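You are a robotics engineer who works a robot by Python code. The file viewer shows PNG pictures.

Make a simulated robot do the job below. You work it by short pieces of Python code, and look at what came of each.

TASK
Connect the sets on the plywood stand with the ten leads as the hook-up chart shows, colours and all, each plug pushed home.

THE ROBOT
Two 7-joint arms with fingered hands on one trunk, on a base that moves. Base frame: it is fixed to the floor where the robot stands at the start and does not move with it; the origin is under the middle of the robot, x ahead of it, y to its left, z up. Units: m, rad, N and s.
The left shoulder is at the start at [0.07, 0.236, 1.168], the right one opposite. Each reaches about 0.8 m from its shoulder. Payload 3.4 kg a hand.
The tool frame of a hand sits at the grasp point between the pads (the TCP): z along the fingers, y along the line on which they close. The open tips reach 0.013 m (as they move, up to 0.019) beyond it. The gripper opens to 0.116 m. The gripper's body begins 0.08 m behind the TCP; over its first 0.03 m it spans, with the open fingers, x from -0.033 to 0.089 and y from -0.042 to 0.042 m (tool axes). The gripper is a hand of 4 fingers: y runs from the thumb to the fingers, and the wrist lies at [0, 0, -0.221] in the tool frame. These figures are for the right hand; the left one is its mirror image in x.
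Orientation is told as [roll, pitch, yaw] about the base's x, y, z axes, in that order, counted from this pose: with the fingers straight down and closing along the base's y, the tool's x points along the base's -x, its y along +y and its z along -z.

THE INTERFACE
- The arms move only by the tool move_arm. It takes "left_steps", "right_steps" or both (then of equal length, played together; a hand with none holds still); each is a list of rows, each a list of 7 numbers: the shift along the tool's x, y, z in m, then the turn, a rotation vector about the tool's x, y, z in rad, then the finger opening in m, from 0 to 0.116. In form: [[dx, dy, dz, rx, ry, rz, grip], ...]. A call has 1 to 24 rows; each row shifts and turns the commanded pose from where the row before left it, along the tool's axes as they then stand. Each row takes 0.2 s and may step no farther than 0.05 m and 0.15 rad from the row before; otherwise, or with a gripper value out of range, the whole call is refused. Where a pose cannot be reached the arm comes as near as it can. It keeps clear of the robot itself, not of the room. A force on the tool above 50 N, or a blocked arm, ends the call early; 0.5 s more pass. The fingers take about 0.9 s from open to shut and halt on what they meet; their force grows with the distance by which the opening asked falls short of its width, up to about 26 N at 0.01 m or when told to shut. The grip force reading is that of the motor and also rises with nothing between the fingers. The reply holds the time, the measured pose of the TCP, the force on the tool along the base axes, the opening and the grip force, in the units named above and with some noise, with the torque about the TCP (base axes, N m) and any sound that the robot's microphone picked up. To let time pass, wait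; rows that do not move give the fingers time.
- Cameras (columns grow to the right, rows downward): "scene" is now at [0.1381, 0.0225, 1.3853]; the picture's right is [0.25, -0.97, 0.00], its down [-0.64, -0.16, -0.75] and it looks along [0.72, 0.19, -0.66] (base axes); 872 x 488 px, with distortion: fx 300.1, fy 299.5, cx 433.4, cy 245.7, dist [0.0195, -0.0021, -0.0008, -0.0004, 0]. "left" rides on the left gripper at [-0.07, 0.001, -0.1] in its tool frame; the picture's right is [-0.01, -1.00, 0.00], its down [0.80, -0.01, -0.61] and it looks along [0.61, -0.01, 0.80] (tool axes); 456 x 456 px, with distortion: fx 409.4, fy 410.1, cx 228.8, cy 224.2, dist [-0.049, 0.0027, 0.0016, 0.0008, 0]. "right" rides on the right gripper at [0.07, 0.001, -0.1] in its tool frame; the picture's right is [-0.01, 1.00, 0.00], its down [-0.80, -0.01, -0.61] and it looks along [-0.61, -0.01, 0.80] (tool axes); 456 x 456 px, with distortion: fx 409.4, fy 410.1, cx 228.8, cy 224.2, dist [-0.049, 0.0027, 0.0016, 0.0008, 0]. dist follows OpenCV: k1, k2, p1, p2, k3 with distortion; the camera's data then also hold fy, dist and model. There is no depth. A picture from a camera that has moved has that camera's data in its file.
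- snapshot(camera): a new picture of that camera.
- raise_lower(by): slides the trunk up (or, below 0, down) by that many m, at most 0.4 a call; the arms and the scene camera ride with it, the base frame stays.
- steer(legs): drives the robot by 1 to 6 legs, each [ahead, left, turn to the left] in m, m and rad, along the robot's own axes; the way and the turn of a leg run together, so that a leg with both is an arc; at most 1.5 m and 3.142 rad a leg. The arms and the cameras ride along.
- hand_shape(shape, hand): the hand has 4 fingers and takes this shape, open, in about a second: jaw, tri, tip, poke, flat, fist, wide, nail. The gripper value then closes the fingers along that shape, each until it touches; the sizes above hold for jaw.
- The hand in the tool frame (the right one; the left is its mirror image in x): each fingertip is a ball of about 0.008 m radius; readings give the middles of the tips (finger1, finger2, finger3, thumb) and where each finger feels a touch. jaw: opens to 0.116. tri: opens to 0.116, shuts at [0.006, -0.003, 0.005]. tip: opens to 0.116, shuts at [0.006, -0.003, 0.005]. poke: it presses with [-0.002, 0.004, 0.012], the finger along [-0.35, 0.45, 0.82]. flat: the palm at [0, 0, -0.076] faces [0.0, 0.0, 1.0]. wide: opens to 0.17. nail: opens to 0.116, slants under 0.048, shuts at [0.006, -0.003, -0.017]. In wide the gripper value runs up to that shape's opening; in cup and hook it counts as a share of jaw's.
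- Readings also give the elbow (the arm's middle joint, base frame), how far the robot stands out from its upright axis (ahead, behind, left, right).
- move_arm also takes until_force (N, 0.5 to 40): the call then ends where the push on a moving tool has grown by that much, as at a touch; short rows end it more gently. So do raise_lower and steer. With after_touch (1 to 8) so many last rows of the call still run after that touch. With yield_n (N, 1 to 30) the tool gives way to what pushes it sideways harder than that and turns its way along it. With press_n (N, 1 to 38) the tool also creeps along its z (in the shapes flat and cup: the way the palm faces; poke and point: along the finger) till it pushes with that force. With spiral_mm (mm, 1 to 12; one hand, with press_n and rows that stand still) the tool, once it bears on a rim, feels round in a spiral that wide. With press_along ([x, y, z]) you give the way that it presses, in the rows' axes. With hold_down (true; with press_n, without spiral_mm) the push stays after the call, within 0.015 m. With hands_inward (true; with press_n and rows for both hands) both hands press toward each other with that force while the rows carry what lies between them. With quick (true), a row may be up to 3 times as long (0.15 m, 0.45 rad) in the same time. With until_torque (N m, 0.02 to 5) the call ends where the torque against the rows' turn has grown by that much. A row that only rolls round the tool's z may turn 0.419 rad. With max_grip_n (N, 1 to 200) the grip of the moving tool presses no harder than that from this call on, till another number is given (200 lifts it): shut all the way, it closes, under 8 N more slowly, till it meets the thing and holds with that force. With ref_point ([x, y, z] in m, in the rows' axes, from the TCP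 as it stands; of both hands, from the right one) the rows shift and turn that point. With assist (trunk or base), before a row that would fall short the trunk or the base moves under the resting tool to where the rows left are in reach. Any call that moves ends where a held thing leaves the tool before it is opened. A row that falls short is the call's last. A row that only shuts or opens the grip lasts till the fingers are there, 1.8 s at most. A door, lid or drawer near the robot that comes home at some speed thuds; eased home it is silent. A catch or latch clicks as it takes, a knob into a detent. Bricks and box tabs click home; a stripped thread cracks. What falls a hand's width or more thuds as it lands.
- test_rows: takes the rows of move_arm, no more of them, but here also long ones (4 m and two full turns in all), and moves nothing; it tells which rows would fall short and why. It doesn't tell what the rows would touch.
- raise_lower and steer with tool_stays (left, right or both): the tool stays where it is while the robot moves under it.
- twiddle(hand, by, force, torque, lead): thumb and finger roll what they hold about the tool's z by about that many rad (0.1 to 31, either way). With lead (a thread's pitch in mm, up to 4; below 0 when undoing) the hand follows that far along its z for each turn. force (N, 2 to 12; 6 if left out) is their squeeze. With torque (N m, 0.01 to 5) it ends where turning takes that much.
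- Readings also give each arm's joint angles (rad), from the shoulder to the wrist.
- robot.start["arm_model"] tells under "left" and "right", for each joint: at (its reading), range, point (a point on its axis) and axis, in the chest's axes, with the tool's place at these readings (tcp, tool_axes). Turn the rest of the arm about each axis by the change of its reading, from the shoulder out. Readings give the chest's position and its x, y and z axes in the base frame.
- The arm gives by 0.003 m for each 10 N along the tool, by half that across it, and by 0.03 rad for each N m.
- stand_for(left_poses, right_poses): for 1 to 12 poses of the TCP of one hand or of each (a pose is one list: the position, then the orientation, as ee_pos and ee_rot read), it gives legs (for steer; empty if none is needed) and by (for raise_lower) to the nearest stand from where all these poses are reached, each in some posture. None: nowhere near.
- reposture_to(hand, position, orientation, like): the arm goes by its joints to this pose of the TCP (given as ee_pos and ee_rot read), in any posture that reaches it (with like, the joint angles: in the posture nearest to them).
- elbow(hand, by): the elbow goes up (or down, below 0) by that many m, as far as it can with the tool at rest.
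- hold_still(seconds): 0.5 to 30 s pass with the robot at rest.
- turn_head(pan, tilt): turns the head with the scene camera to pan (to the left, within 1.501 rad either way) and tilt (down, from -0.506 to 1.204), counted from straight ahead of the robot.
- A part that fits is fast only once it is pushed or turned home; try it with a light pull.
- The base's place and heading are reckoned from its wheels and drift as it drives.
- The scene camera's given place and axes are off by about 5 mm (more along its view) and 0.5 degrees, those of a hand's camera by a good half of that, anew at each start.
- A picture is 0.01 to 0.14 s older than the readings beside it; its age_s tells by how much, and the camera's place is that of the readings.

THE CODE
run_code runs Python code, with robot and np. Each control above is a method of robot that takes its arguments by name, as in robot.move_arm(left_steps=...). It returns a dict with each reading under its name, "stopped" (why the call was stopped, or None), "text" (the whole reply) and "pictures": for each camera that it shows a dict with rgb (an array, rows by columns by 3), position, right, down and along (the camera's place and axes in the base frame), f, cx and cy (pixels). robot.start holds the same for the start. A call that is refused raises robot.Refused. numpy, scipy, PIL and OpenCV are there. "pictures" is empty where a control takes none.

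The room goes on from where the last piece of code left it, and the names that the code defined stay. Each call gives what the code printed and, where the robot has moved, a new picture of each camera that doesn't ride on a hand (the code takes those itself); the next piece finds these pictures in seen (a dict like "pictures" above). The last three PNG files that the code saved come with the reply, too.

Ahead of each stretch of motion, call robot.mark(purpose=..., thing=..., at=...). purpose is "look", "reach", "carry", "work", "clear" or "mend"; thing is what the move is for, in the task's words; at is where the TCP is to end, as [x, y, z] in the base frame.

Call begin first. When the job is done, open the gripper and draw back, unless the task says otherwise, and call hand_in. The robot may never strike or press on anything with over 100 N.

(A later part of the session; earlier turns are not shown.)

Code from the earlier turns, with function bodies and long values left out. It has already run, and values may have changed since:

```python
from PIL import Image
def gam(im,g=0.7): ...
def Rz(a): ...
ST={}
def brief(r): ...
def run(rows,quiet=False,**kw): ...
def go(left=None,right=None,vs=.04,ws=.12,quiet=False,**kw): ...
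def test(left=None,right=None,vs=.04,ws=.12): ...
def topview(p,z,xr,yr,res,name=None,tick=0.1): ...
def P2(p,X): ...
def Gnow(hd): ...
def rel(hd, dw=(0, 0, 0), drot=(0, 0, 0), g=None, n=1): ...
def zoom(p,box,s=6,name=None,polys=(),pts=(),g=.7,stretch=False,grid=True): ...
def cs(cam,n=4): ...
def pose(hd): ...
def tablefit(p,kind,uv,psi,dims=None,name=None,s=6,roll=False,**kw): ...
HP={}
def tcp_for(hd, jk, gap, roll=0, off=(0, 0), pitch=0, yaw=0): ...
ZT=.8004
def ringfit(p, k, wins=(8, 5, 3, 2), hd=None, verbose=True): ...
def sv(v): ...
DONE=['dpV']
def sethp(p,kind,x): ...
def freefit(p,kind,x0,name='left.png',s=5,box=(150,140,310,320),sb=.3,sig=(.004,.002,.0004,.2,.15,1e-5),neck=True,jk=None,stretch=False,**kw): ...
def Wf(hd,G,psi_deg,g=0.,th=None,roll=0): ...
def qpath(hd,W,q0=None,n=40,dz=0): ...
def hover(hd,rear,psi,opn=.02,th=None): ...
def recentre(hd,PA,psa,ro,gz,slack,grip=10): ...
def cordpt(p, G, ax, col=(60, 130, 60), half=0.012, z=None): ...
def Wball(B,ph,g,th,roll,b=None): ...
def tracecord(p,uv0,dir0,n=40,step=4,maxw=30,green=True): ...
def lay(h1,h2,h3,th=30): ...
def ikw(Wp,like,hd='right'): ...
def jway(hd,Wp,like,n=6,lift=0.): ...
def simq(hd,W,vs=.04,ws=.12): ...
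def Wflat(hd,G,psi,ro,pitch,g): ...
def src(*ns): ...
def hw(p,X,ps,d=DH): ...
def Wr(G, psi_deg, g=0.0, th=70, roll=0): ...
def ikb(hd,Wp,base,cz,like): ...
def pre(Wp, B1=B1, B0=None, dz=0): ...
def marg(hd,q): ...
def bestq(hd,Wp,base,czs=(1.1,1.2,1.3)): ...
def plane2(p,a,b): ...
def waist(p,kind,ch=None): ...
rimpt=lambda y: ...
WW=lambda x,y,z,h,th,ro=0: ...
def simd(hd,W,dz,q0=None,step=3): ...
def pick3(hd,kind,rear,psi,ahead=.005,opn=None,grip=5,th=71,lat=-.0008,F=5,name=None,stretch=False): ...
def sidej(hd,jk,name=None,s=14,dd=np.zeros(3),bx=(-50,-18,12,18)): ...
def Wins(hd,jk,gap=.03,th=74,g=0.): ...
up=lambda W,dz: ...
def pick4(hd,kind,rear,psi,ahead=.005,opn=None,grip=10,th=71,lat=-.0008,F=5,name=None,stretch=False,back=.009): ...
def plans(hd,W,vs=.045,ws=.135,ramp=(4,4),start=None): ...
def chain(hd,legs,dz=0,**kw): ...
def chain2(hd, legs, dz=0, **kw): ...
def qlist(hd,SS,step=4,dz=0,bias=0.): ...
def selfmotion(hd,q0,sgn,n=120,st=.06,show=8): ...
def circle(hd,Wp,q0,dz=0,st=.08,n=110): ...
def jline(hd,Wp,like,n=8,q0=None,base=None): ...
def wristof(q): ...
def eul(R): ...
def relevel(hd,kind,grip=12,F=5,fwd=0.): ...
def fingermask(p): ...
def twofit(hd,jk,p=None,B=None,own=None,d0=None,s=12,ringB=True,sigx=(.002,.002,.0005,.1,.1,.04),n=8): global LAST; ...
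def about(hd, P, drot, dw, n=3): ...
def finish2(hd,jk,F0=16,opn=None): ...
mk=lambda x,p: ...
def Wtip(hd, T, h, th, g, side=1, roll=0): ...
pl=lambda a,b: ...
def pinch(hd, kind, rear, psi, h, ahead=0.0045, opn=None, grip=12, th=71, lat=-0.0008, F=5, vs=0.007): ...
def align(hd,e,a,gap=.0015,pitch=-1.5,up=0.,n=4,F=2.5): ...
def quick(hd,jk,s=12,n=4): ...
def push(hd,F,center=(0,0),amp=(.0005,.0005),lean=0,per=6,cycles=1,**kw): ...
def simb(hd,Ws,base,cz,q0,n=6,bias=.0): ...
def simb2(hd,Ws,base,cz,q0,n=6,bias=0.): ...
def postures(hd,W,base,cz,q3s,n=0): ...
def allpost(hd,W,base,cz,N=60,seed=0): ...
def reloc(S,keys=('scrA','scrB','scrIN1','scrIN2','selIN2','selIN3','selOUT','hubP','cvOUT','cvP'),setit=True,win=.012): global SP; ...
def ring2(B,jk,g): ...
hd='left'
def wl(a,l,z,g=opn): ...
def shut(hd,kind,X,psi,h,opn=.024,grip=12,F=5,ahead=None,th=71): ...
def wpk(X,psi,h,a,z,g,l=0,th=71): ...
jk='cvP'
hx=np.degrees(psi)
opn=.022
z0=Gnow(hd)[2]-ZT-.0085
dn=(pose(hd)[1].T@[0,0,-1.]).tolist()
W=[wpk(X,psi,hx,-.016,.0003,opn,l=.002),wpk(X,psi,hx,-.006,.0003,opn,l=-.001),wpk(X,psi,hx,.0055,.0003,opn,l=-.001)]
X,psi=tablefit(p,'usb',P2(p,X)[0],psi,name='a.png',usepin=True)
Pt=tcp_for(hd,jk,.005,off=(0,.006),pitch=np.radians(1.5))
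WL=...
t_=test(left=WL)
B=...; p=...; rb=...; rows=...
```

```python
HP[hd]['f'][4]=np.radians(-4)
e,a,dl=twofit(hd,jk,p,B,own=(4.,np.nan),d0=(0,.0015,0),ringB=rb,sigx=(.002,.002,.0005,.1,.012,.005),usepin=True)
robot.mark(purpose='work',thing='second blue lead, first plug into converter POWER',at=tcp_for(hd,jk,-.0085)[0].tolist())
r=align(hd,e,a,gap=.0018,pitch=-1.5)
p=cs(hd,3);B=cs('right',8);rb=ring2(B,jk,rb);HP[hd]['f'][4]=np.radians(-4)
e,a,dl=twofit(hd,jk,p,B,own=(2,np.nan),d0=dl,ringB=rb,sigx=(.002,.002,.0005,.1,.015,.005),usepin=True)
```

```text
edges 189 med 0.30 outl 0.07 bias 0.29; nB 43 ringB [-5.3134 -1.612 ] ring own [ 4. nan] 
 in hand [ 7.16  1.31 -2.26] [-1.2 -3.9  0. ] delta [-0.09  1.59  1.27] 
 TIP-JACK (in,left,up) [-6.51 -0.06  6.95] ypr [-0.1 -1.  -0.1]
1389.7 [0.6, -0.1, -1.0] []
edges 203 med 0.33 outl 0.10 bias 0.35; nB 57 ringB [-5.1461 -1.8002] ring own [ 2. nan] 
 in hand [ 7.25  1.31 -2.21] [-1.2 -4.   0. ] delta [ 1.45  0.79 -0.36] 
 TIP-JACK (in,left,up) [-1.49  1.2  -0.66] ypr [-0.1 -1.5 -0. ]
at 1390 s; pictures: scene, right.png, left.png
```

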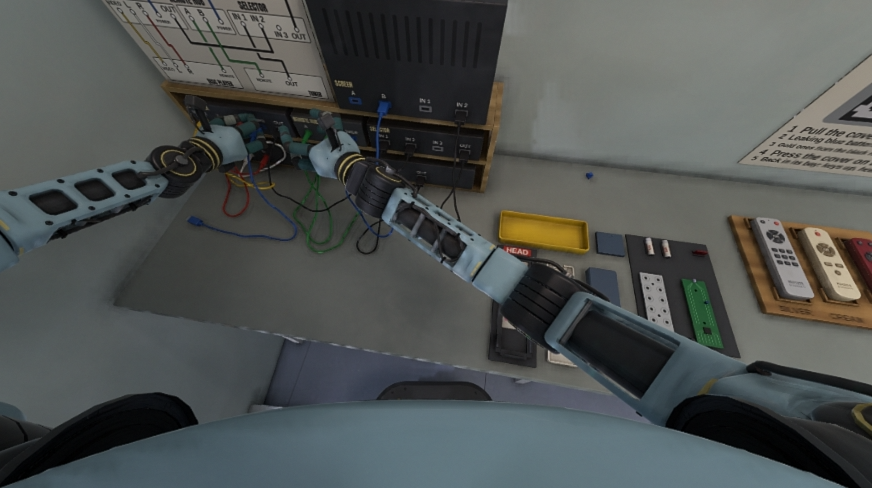

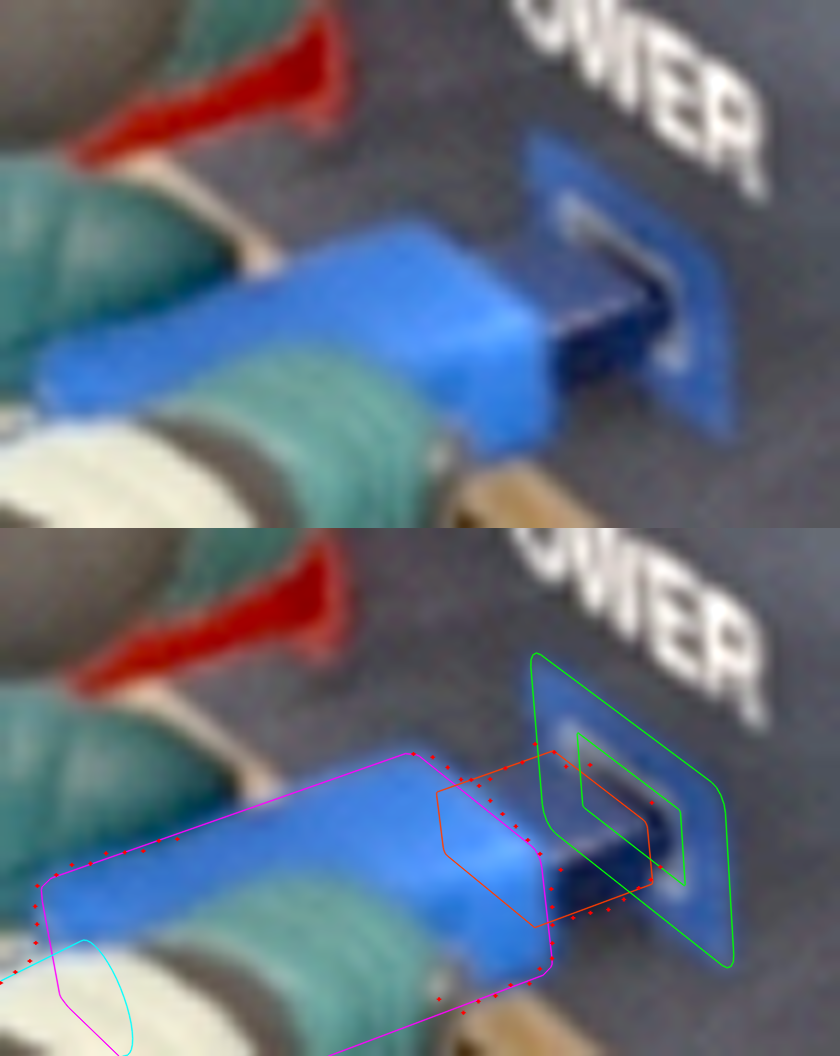

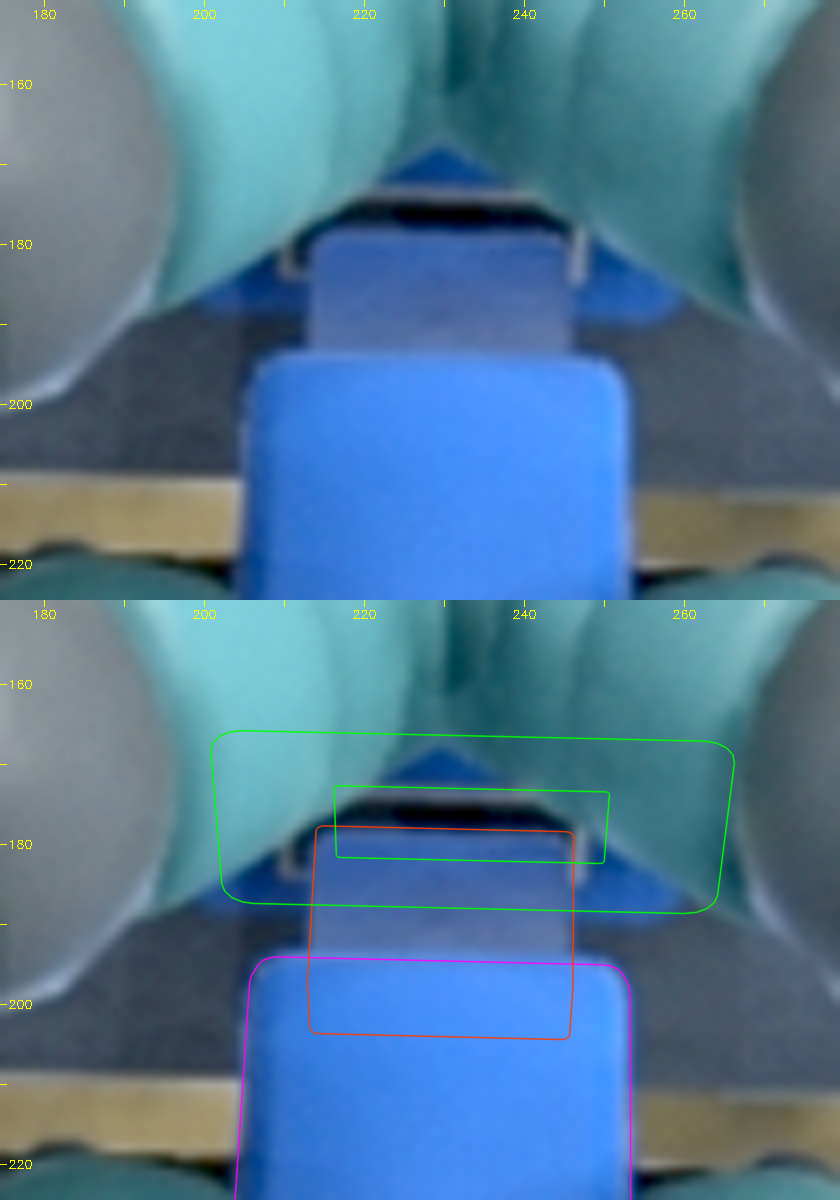

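```python
r=run({hd:rel(hd,sv([.0009,.0004,0]),n=1)+rel(hd,sv([.001,0,0]),n=1)},until_force=2.5,quiet=True);print(r['t'],r[hd+'_wrist_force'])
r=push(hd,3.5,amp=(.0006,.0006),per=8)
p,B=quick(hd,jk)
```

```text
1390.5 [-0.1, 0.0, 1.3]
1392.5 F [-3.2 -0.3  0.5] dG [0.8 0.7 0.2] None [None, [0.0191, 0.0098, 0.0042], [0.0186, -0.0075, 0.0043], None] []
at 1393 s; pictures: scene, a.png
```

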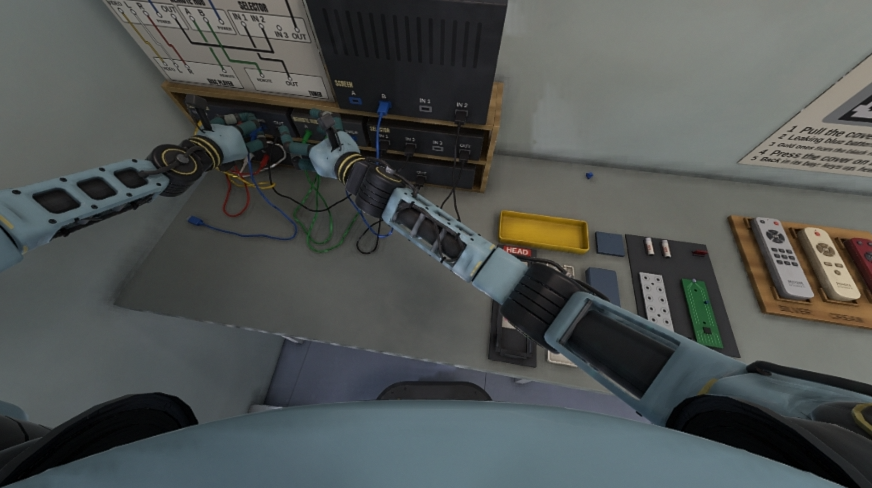

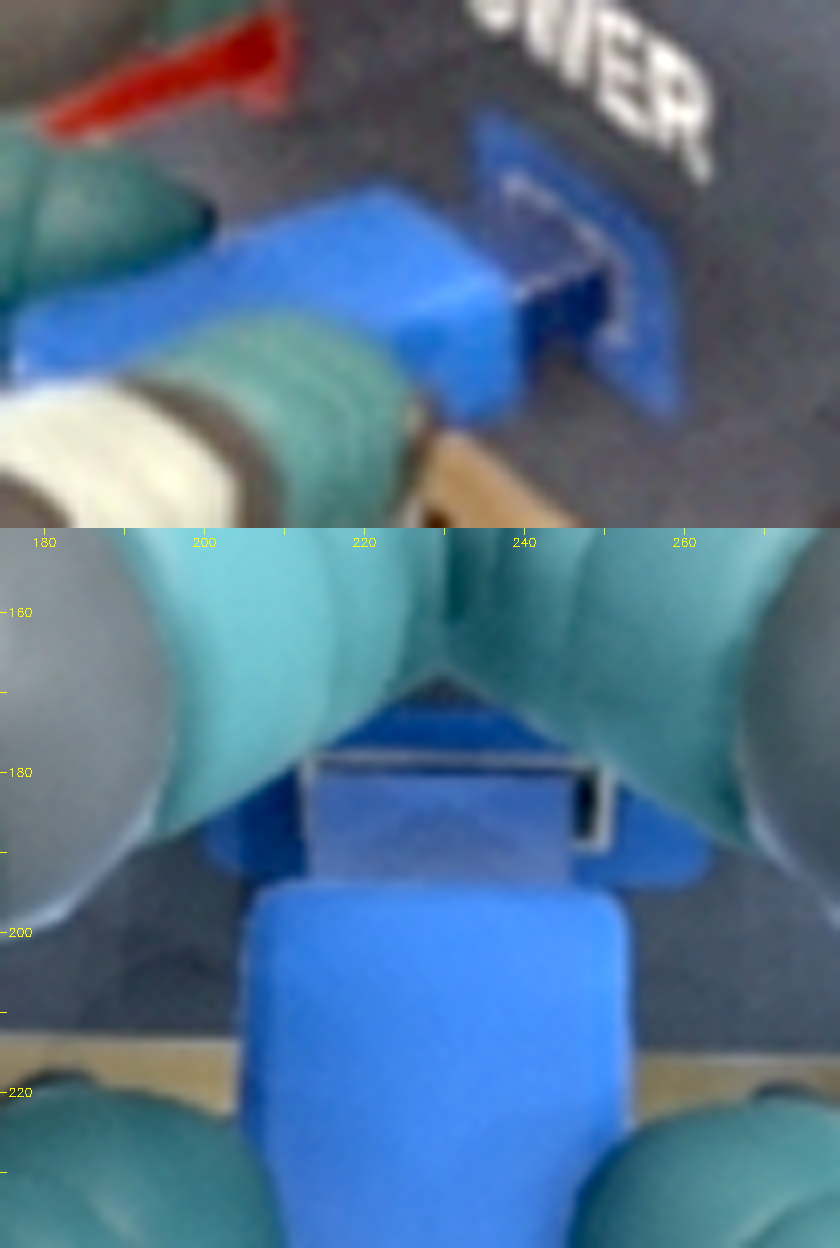

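```python
r=push(hd,8,center=(-.0005,0),lean=4)
r=push(hd,11,lean=8,center=(0,-.0002))
if not r.get('heard'): r=push(hd,17,lean=3,max_grip_n=200)
p,B=quick(hd,jk)
```

```text
1394.1 F [-8.  -0.6  0.3] dG [ 2.6 -0.   0.2] None [None, [0.0192, 0.0099, 0.0041], [0.0187, -0.007, 0.0041], None] []
1395.7 F [-10.8  -0.8  -1.6] dG [ 2.2 -0.8 -0.2] None [None, [0.0189, 0.0098, 0.0036], [0.0187, -0.0071, 0.0034], None] []
1397.4 F [-13.5  -1.9   0.4] dG [ 5.6 -0.1  0. ] snap [None, [0.0187, 0.0109, 0.0046], [0.0191, -0.0066, 0.0039], None] []
at 1397 s; pictures: scene, a.png
```

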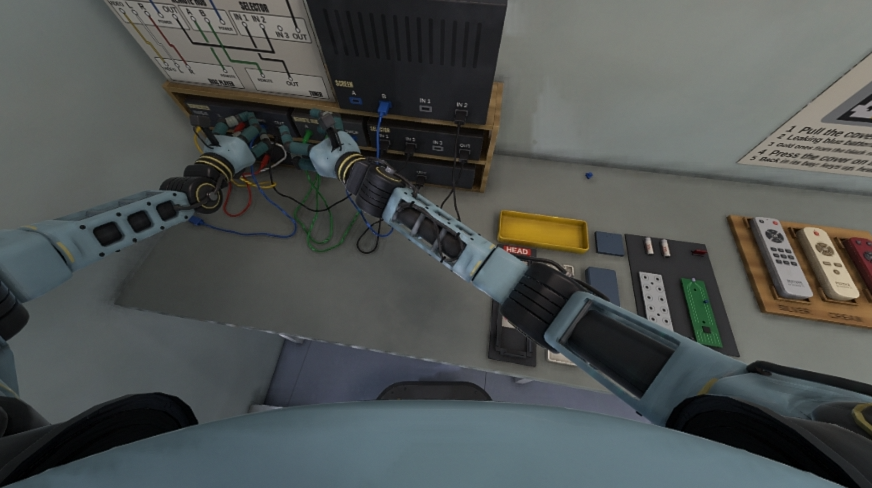

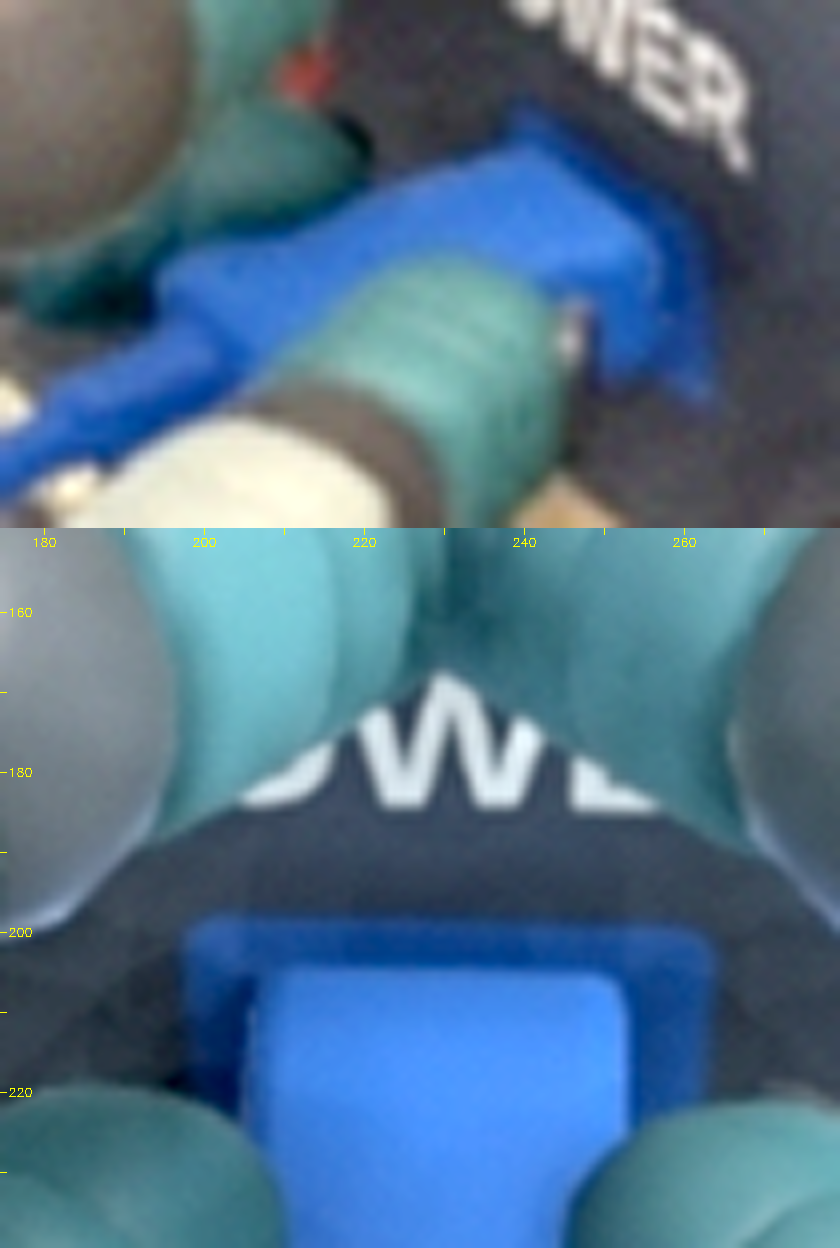

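```python
p=finish2(hd,jk,16,opn=.023);DONE.append(jk);HP.pop(hd);brief(ST)
S=cs('scene',6);topview(S,ZT,(.45,.85),(.15,.62),.0005,'a.png',tick=.05)
zoom(S,(175,205,225,240),16,'s.png',stretch=True)
```

```text
pull (in,left,up) N [ 1.5  1.4 -0.7] None
None 1399.6
t=1399.6 stopped=None
 l p=[0.8034, 0.3543, 0.9571] e=[-0.06, -1.471, 0.159] F=[0.0, 0.3, -0.2] gap=0.0232 gf=0.1 elb=[0.3253, 0.2995, 1.1372] q=[1.02, 1.09, -1.57, 1.29, -1.5, -0.46, -1.74]
 r p=[0.7607, 0.1848, 1.0155] e=[-0.034, 1.533, -2.129] F=[0.3, 0.5, -0.4] gap=0.0493 gf=0.0 elb=[0.5176, -0.2842, 1.0248] q=[0.66, -0.24, -0.92, 1.06, -0.42, -0.17, 2.37]
  >> left_mean force: [1.53, 1.01, -0.89] | right_mean force: [-0.02, -0.11, -0.1] | left joints allow a turn about the tool's z of: [1.222, -4.712]
at 1400 s; pictures: scene, left.png, a.png, s.png
```

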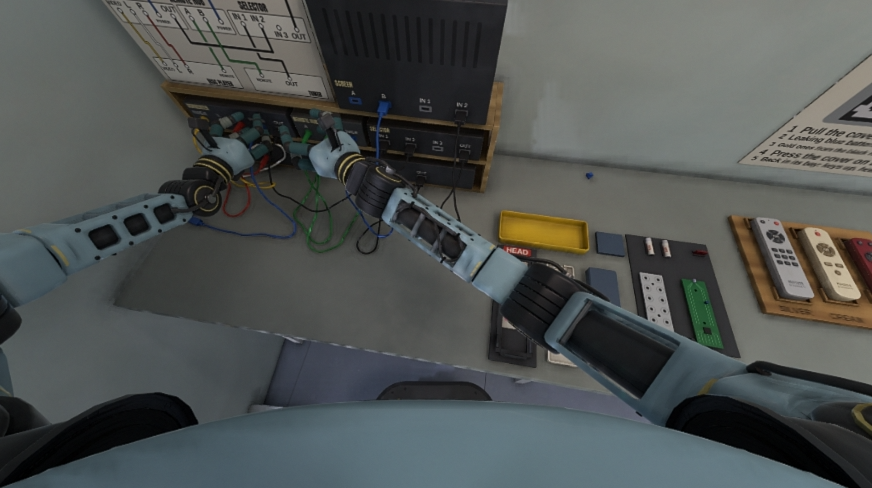

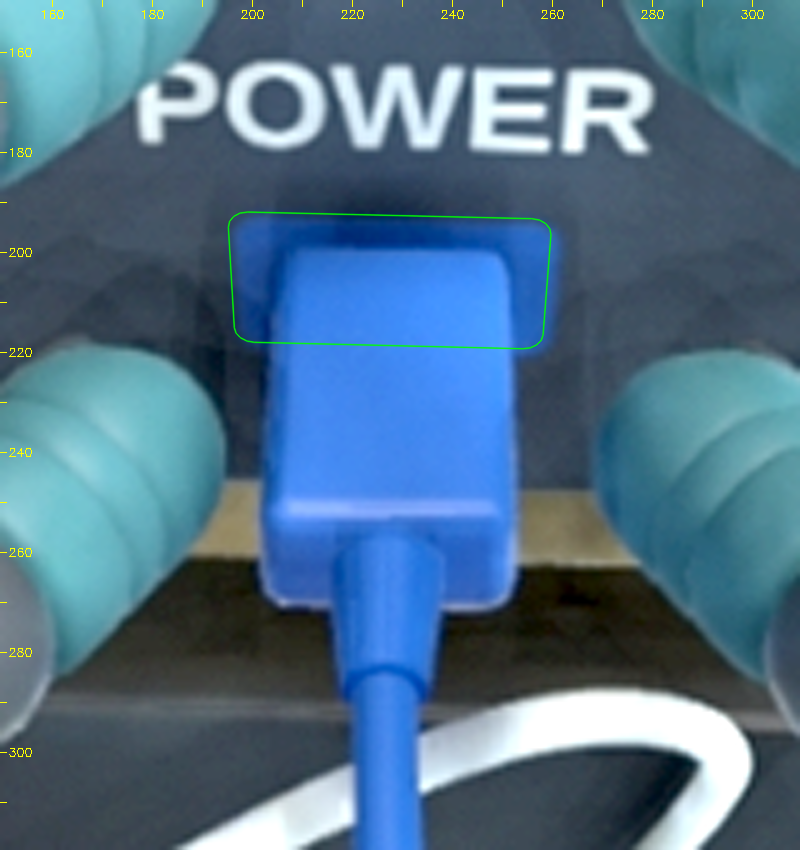

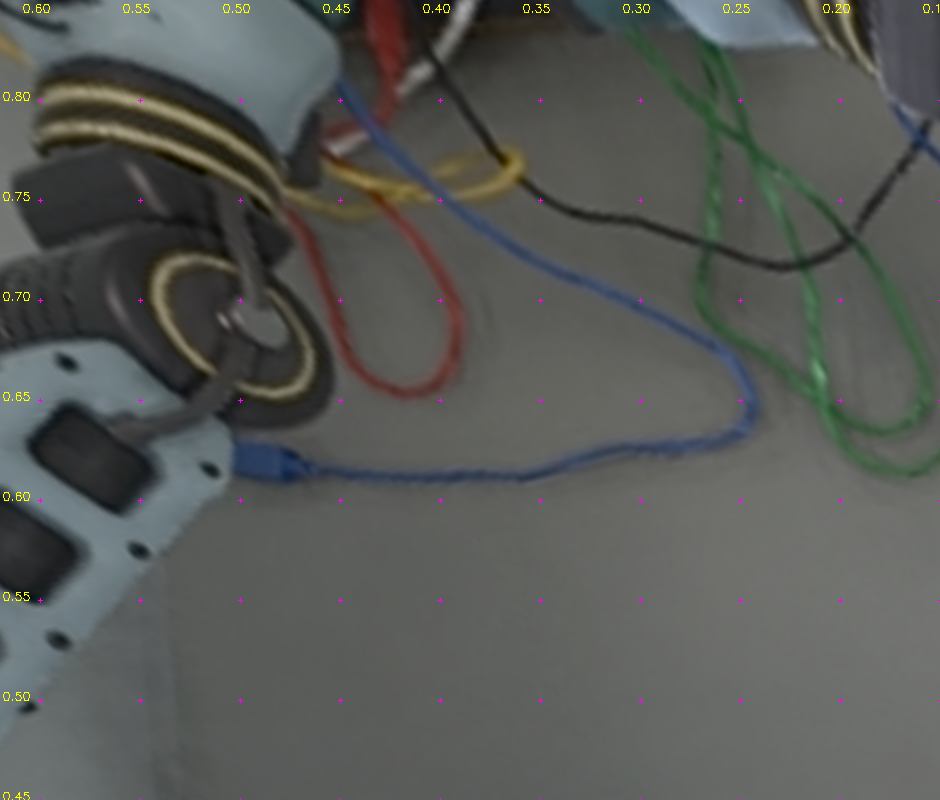

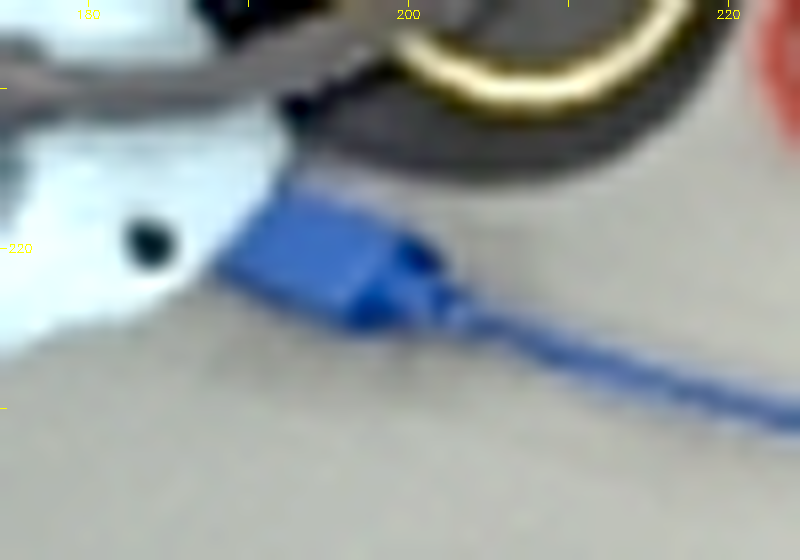

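```python
o,R=pose('left');o2,R2=pose('right');g=.024
rr=np.array([.617,.472,ZT+.0046]);psi=np.radians(82)
HB=up(hover('left',rr+Rz(psi)@[-.01,0,0],psi,g),.005)
WL=[(o+sv([-.03,0,.008]),R,.023),Wf('left',[.72,.36,.975],18,g,82),Wf('left',[.66,.39,.94],48,g,78),Wf('left',[.618,.43,.875],76,g,74),HB]
SIDE9=Wf('right',[.795,-.095,1.09],76,.05,92)
WR=[Wf('right',[.745,.15,1.015],60,.05,88),Wf('right',[.715,.06,1.06],62,.05,89),Wf('right',[.725,-.04,1.09],67,.05,90),Wf('right',[.765,-.09,1.095],73,.05,91),SIDE9]
t_=test(left=WL,right=WR);qpath('left',WL)
WL2=WL+[Wf('left',[.618,.477,.809],82,.02,71),Wf('left',[.62,.43,.88],70,0,78),Wf('left',[.645,.31,.99],35,0,88),Wf('left',[.72,.16,1.04],8,0,82),Wins('left','scrA',.035,66),Wins('left','scrA',.022,84)]
t_=test(left=WL2,right=WR+[WR[-1]]*6);qpath('left',WL2)
```

```text
15 rows: every row is in reach
left fingertips at the last pose, as now bent (base frame): [[0.598, 0.47, 0.87], [0.595, 0.459, 0.834], [0.635, 0.453, 0.834], [0.636, 0.466, 0.87]]
right fingertips at the last pose, as now bent (base frame): [[0.826, -0.105, 1.127], [0.826, -0.104, 1.089], [0.762, -0.089, 1.089], [0.762, -0.089, 1.127]]
[0.8  0.35 0.96] [ 1.02  1.08 -1.57  1.28 -1.49 -0.45 -1.74] 0.0000 [0.33 0.3  1.14]
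[0.71 0.36 0.99] [ 0.96  1.43 -1.54  1.86 -0.67 -0.72 -2.52] 0.0001 [0.25 0.32 1.18]
[0.66 0.39 0.96] [ 0.93  1.31 -1.55  1.9  -0.33 -1.23 -2.67] 0.0000 [0.27 0.32 1.16]
[0.62 0.43 0.9 ] [ 0.88  1.09 -1.52  1.63 -0.09 -1.54 -2.6 ] 0.0000 [0.32 0.3  1.12]
[0.61 0.46 0.85] [ 0.84  0.95 -1.5   1.35 -0.02 -1.48 -2.55] 0.0000 [0.34 0.28 1.1 ]
34 rows: every row is in reach
left fingertips at the last pose, as now bent (base frame): [[0.829, 0.131, 1.073], [0.825, 0.131, 1.035], [0.829, 0.091, 1.036], [0.833, 0.093, 1.073]]
right fingertips at the last pose, as now bent (base frame): [[0.826, -0.105, 1.127], [0.826, -0.104, 1.09], [0.762, -0.089, 1.089], [0.762, -0.089, 1.127]]
[0.8  0.35 0.96] [ 1.02  1.08 -1.57  1.28 -1.49 -0.45 -1.74] 0.0000 [0.33 0.3  1.14]
[0.71 0.36 0.99] [ 0.96  1.43 -1.54  1.87 -0.67 -0.72 -2.52] 0.0001 [0.25 0.32 1.18]
[0.66 0.39 0.96] [ 0.93  1.31 -1.55  1.9  -0.33 -1.23 -2.67] 0.0000 [0.27 0.32 1.16]
[0.62 0.43 0.9 ] [ 0.87  1.08 -1.52  1.62 -0.09 -1.54 -2.6 ] 0.0000 [0.32 0.3  1.12]
[0.62 0.45 0.88] [ 0.85  1.05 -1.55  1.51 -0.15 -1.46 -2.53] 0.0001 [0.32 0.29 1.11]
[0.63 0.36 0.97] [ 0.9   1.34 -1.62  2.04 -0.48 -1.41 -2.6 ] 0.0000 [0.26 0.32 1.16]
[0.66 0.25 1.04] [ 0.97  1.45 -1.61  2.31 -0.61 -1.15 -2.74] 0.0000 [0.24 0.32 1.18]
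[0.76 0.13 1.06] [ 1.47  1.12 -1.84  2.18 -0.12 -0.94 -3.  ] 0.0001 [0.34 0.31 1.2 ]
[0.82 0.11 1.05] [ 1.59  0.87 -2.01  1.93 -0.25 -0.92 -2.76] 0.0000 [0.4  0.28 1.21]
[0.82 0.11 1.05] [ 1.55  0.86 -2.    1.92 -0.35 -0.94 -2.71] 0.0000 [0.4  0.28 1.2 ]
at 1400 s; pictures: scene
```

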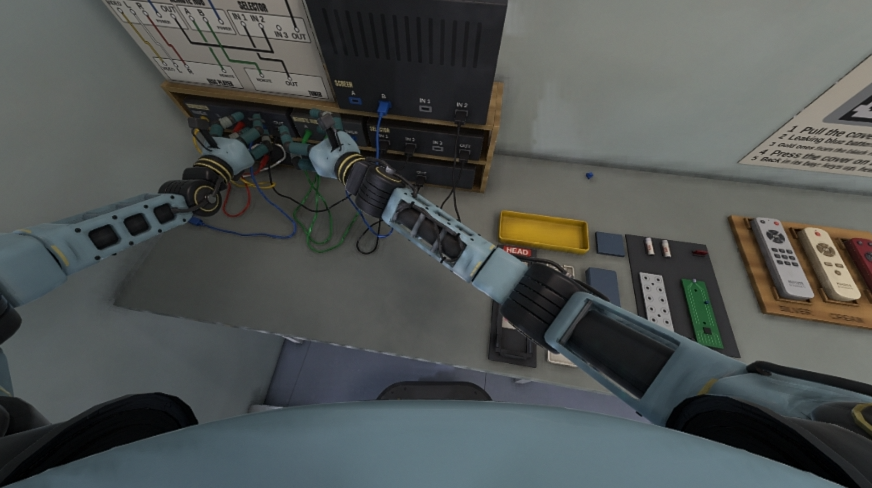

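```python
THING='second blue lead, second plug';jk='scrA'
robot.mark(purpose='reach',thing=THING,at=HB[0].tolist())
r=go(left=WL,right=WR)
p=cs('left',5);Image.fromarray(gam(p['rgb'].astype(float),.7)).resize((912,912)).save('left.png')
B=cs('right',4);Image.fromarray(gam(B['rgb'].astype(float),.7)).resize((912,912)).save('right.png')
X,psi=tablefit(p,'usb',P2(p,rr)[0],psi,name='a.png',usepin=True)
```

```text
t=1403.9 stopped=None
 l p=[0.6173, 0.4567, 0.8534] e=[-0.005, -1.256, 1.435] F=[-0.1, 0.4, -0.3] gap=0.0230 gf=0.0 elb=[0.3423, 0.2788, 1.1022] q=[0.86, 0.95, -1.52, 1.34, -0.0, -1.47, -2.53]
 r p=[0.7929, -0.102, 1.1082] e=[-3.137, 1.538, 1.33] F=[-0.3, 0.5, -0.4] gap=0.0493 gf=0.0 elb=[0.5819, -0.5764, 1.1494] q=[1.12, 0.96, -1.4, 1.83, 0.34, 0.26, 2.49]
  >> left joints allow a turn about the tool's z of: [0.524, -6.283] | right joints allow a turn about the tool's z of: [1.047, -6.283]
edges 155 med 0.19 outl 0.03 bias 0.08; usb rear [0.6145 0.4713 0.805 ] psi 82.6
at 1404 s; pictures: scene, left.png, right.png, a.png
```

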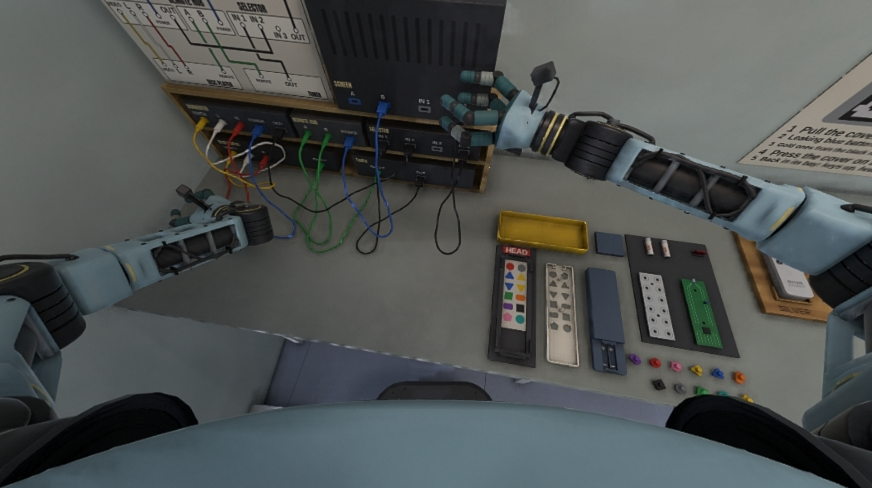

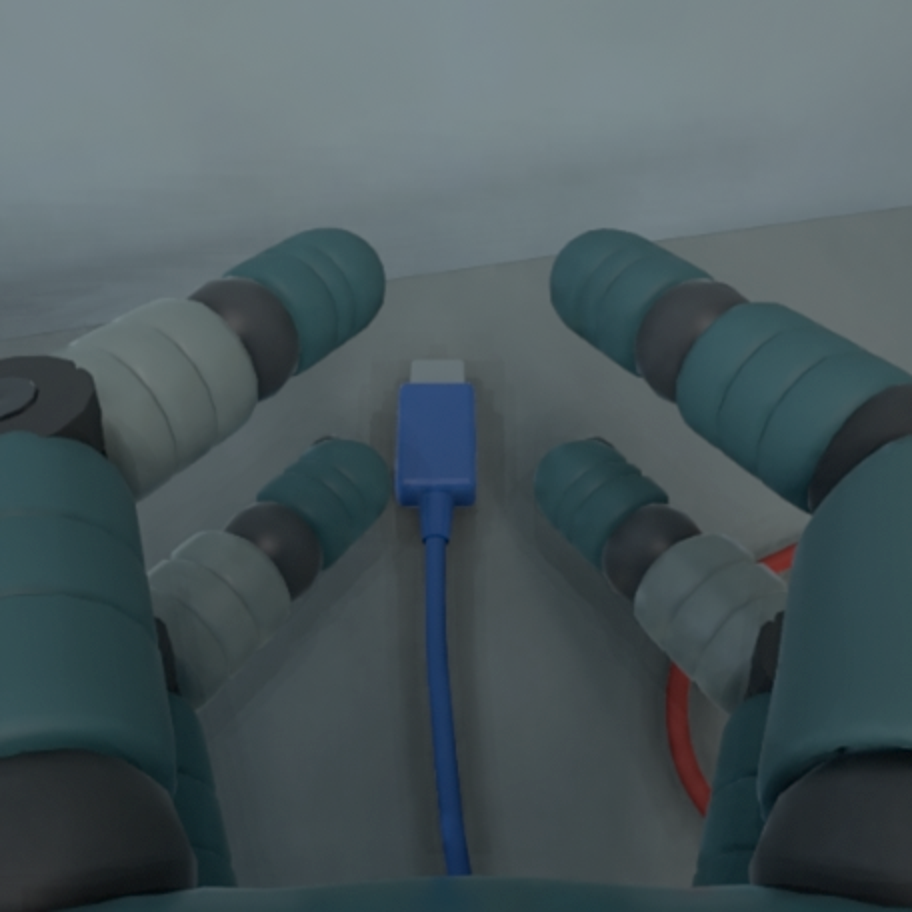

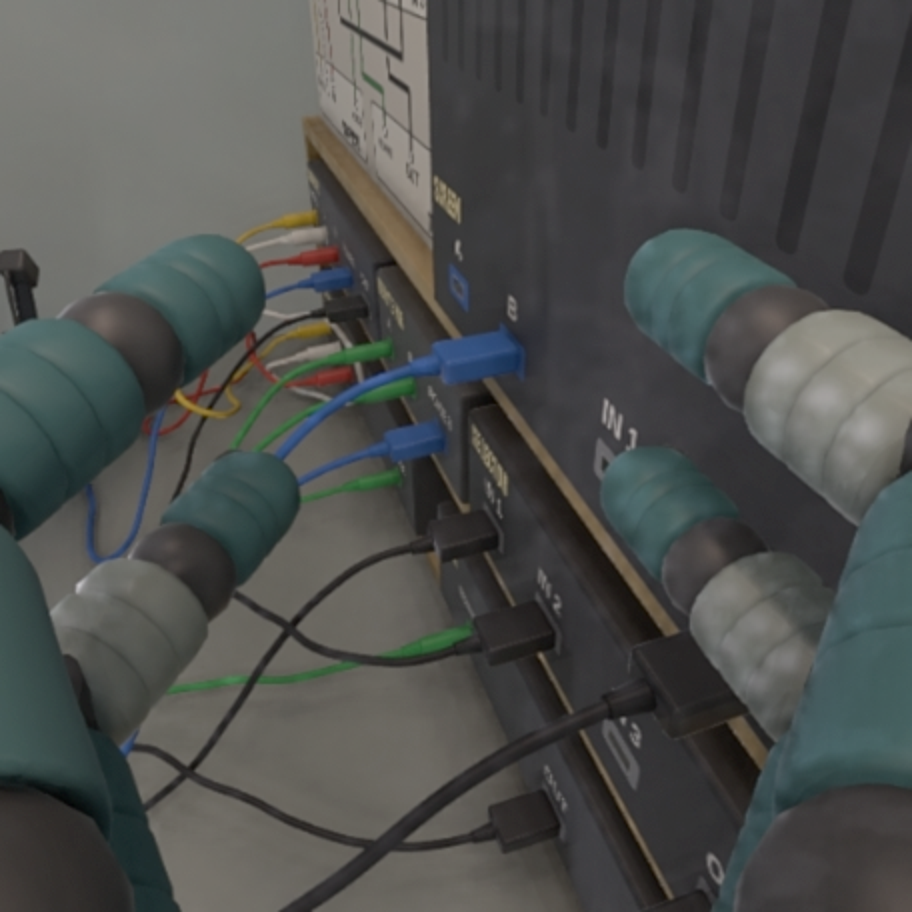

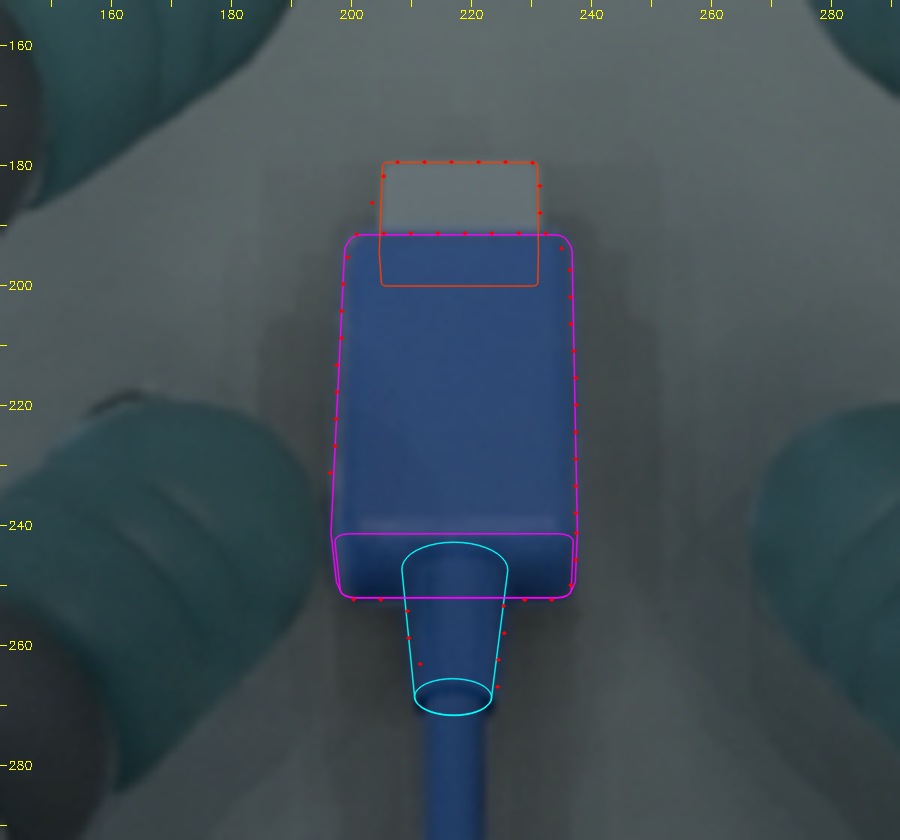

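```python
p=pick3('left','usb',X,psi,ahead=.005,opn=.0225,grip=12,lat=-.0002,F=6)
```

```text
off [-0.7  0.2  0. ] G [0.6145 0.4782 0.8081] [-1.6, 1.2, 5.0] [None, [0.02, 0.0142, 0.007], [0.0188, -0.0049, 0.0037], None] [[-0.0189, 0.0074, 0.0036], [0.0193, 0.0172, 0.0046], [0.0188, -0.0114, 0.0045], [-0.0189, -0.0032, 0.0036]] 1408.3
edges 101 med 0.24 outl 0.03 bias -0.08; left usb ahead,left,dz mm [ 5.66 -1.56 -2.92] ypr [ 4.4 -0.8  0. ]
at 1408 s; pictures: scene, left.png
```

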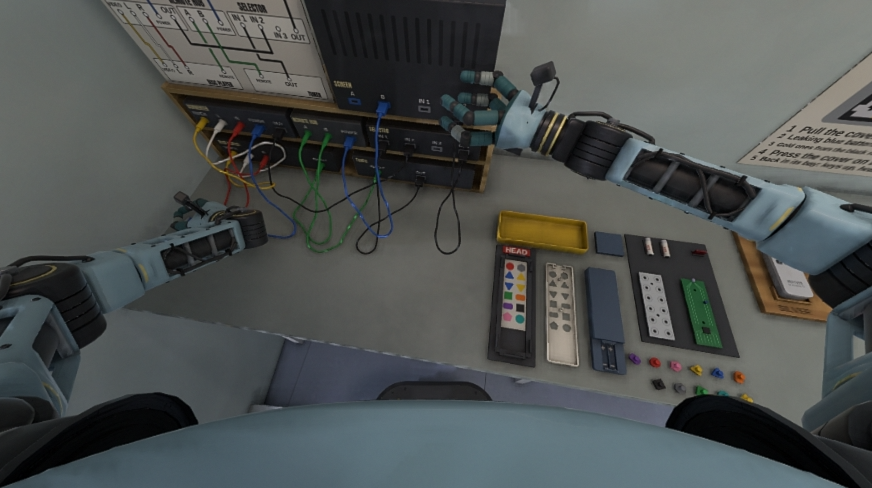

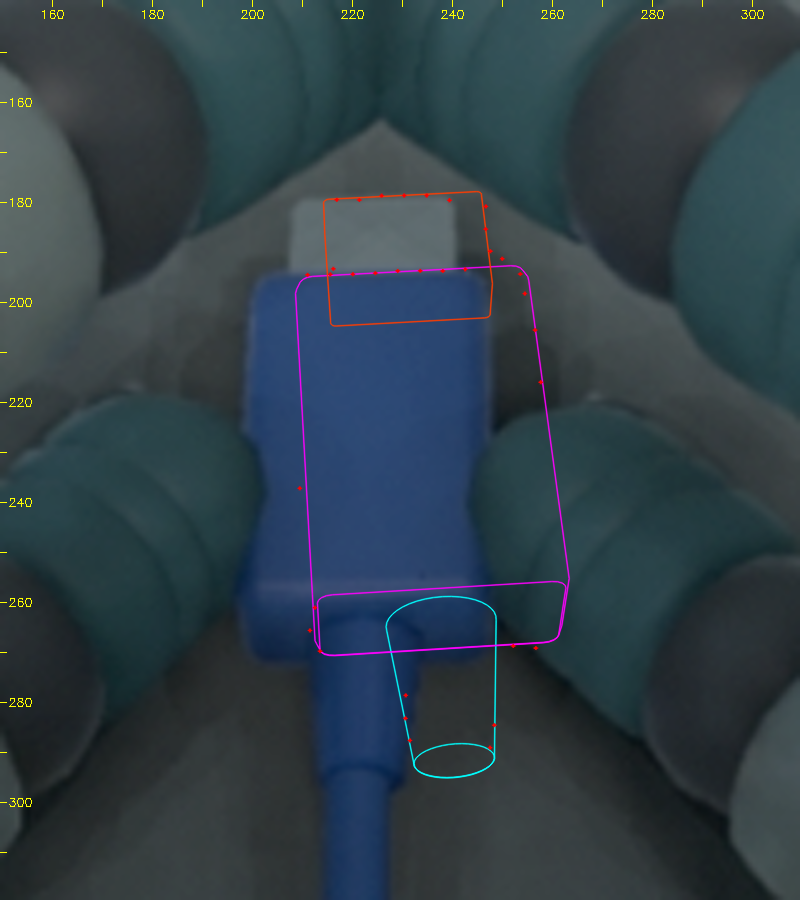

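```python
x=freefit(p,'usb',[.006,.003,-.0029,0,np.radians(-1),0],sig=(.004,.002,.0003,.1,.01),name=None,usepin=True,neck=False);sethp(p,'usb',x)
Pt=tcp_for(hd,jk,.005,off=(0,.006),pitch=np.radians(1.5))
WL=[WW(.613,.472,.83,81,73),WW(.615,.42,.895,66,80),WW(.64,.30,.985,34,88),WW(.705,.17,1.03,10,84)]
t_=test(left=WL+[WW(.785,.108,1.043,5,73),(Pt[0],Pt[1],0.)])
if 'every row' in t_['text']:
    robot.mark(purpose='carry',thing='second blue lead, second plug to screen A',at=Pt[0].tolist())
    rows,_=plans(hd,WL,vs=.032,ws=.11,ramp=(4,3));r=run({hd:rows},max_grip_n=24)
    p=cs(hd,3);f0=HP[hd]['f'].copy();f0[1]=.002;x=freefit(p,'usb',f0,name='left.png',usepin=True,stretch=True)
    B=cs('right',3);Image.fromarray(gam(B['rgb'].astype(float),.7)).resize((912,912)).save('right.png')
    S=cs('scene',3);zoom(S,(150,90,480,280),4,'s.png')
```

```text
edges 155 med 0.19 outl 0.03 bias 0.41; left usb ahead,left,dz mm [ 6.41  3.04 -2.81] ypr [-0.1 -1.1 -0. ]
16 rows: every row is in reach
left fingertips at the last pose, as now bent (base frame): [[0.826, 0.114, 1.076], [0.813, 0.122, 1.04], [0.814, 0.094, 1.041], [0.827, 0.104, 1.076]]
t=1412.3 stopped=None
 l p=[0.7038, 0.1705, 1.0463] e=[-0.038, -1.467, 0.209] F=[0.3, 0.2, 0.9] gap=0.0022 gf=24.0 elb=[0.2665, 0.3153, 1.171] q=[0.97, 1.35, -1.52, 2.31, -0.56, -0.96, -2.84]
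 r p=[0.7931, -0.1022, 1.1081] e=[-3.134, 1.538, 1.333] F=[-0.4, -0.6, -0.2] gap=0.0493 gf=0.0 elb=[0.5819, -0.5764, 1.1494] q=[1.12, 0.96, -1.4, 1.83, 0.34, 0.26, 2.49]
  >> left_touch: [-, [0.0182, 0.0107, 0.0042], [0.0192, -0.0063, 0.0042], -] | left joints allow a turn about the tool's z of: [0.175, -6.283]
neck -0.75 -0.077; edges 155 med 0.31 outl 0.10 bias 0.41; left usb ahead,left,dz mm [ 6.79  2.52 -2.59] ypr [-0.2 -3.8 -0. ]
at 1414 s; pictures: scene, left.png, right.png, s.png
```

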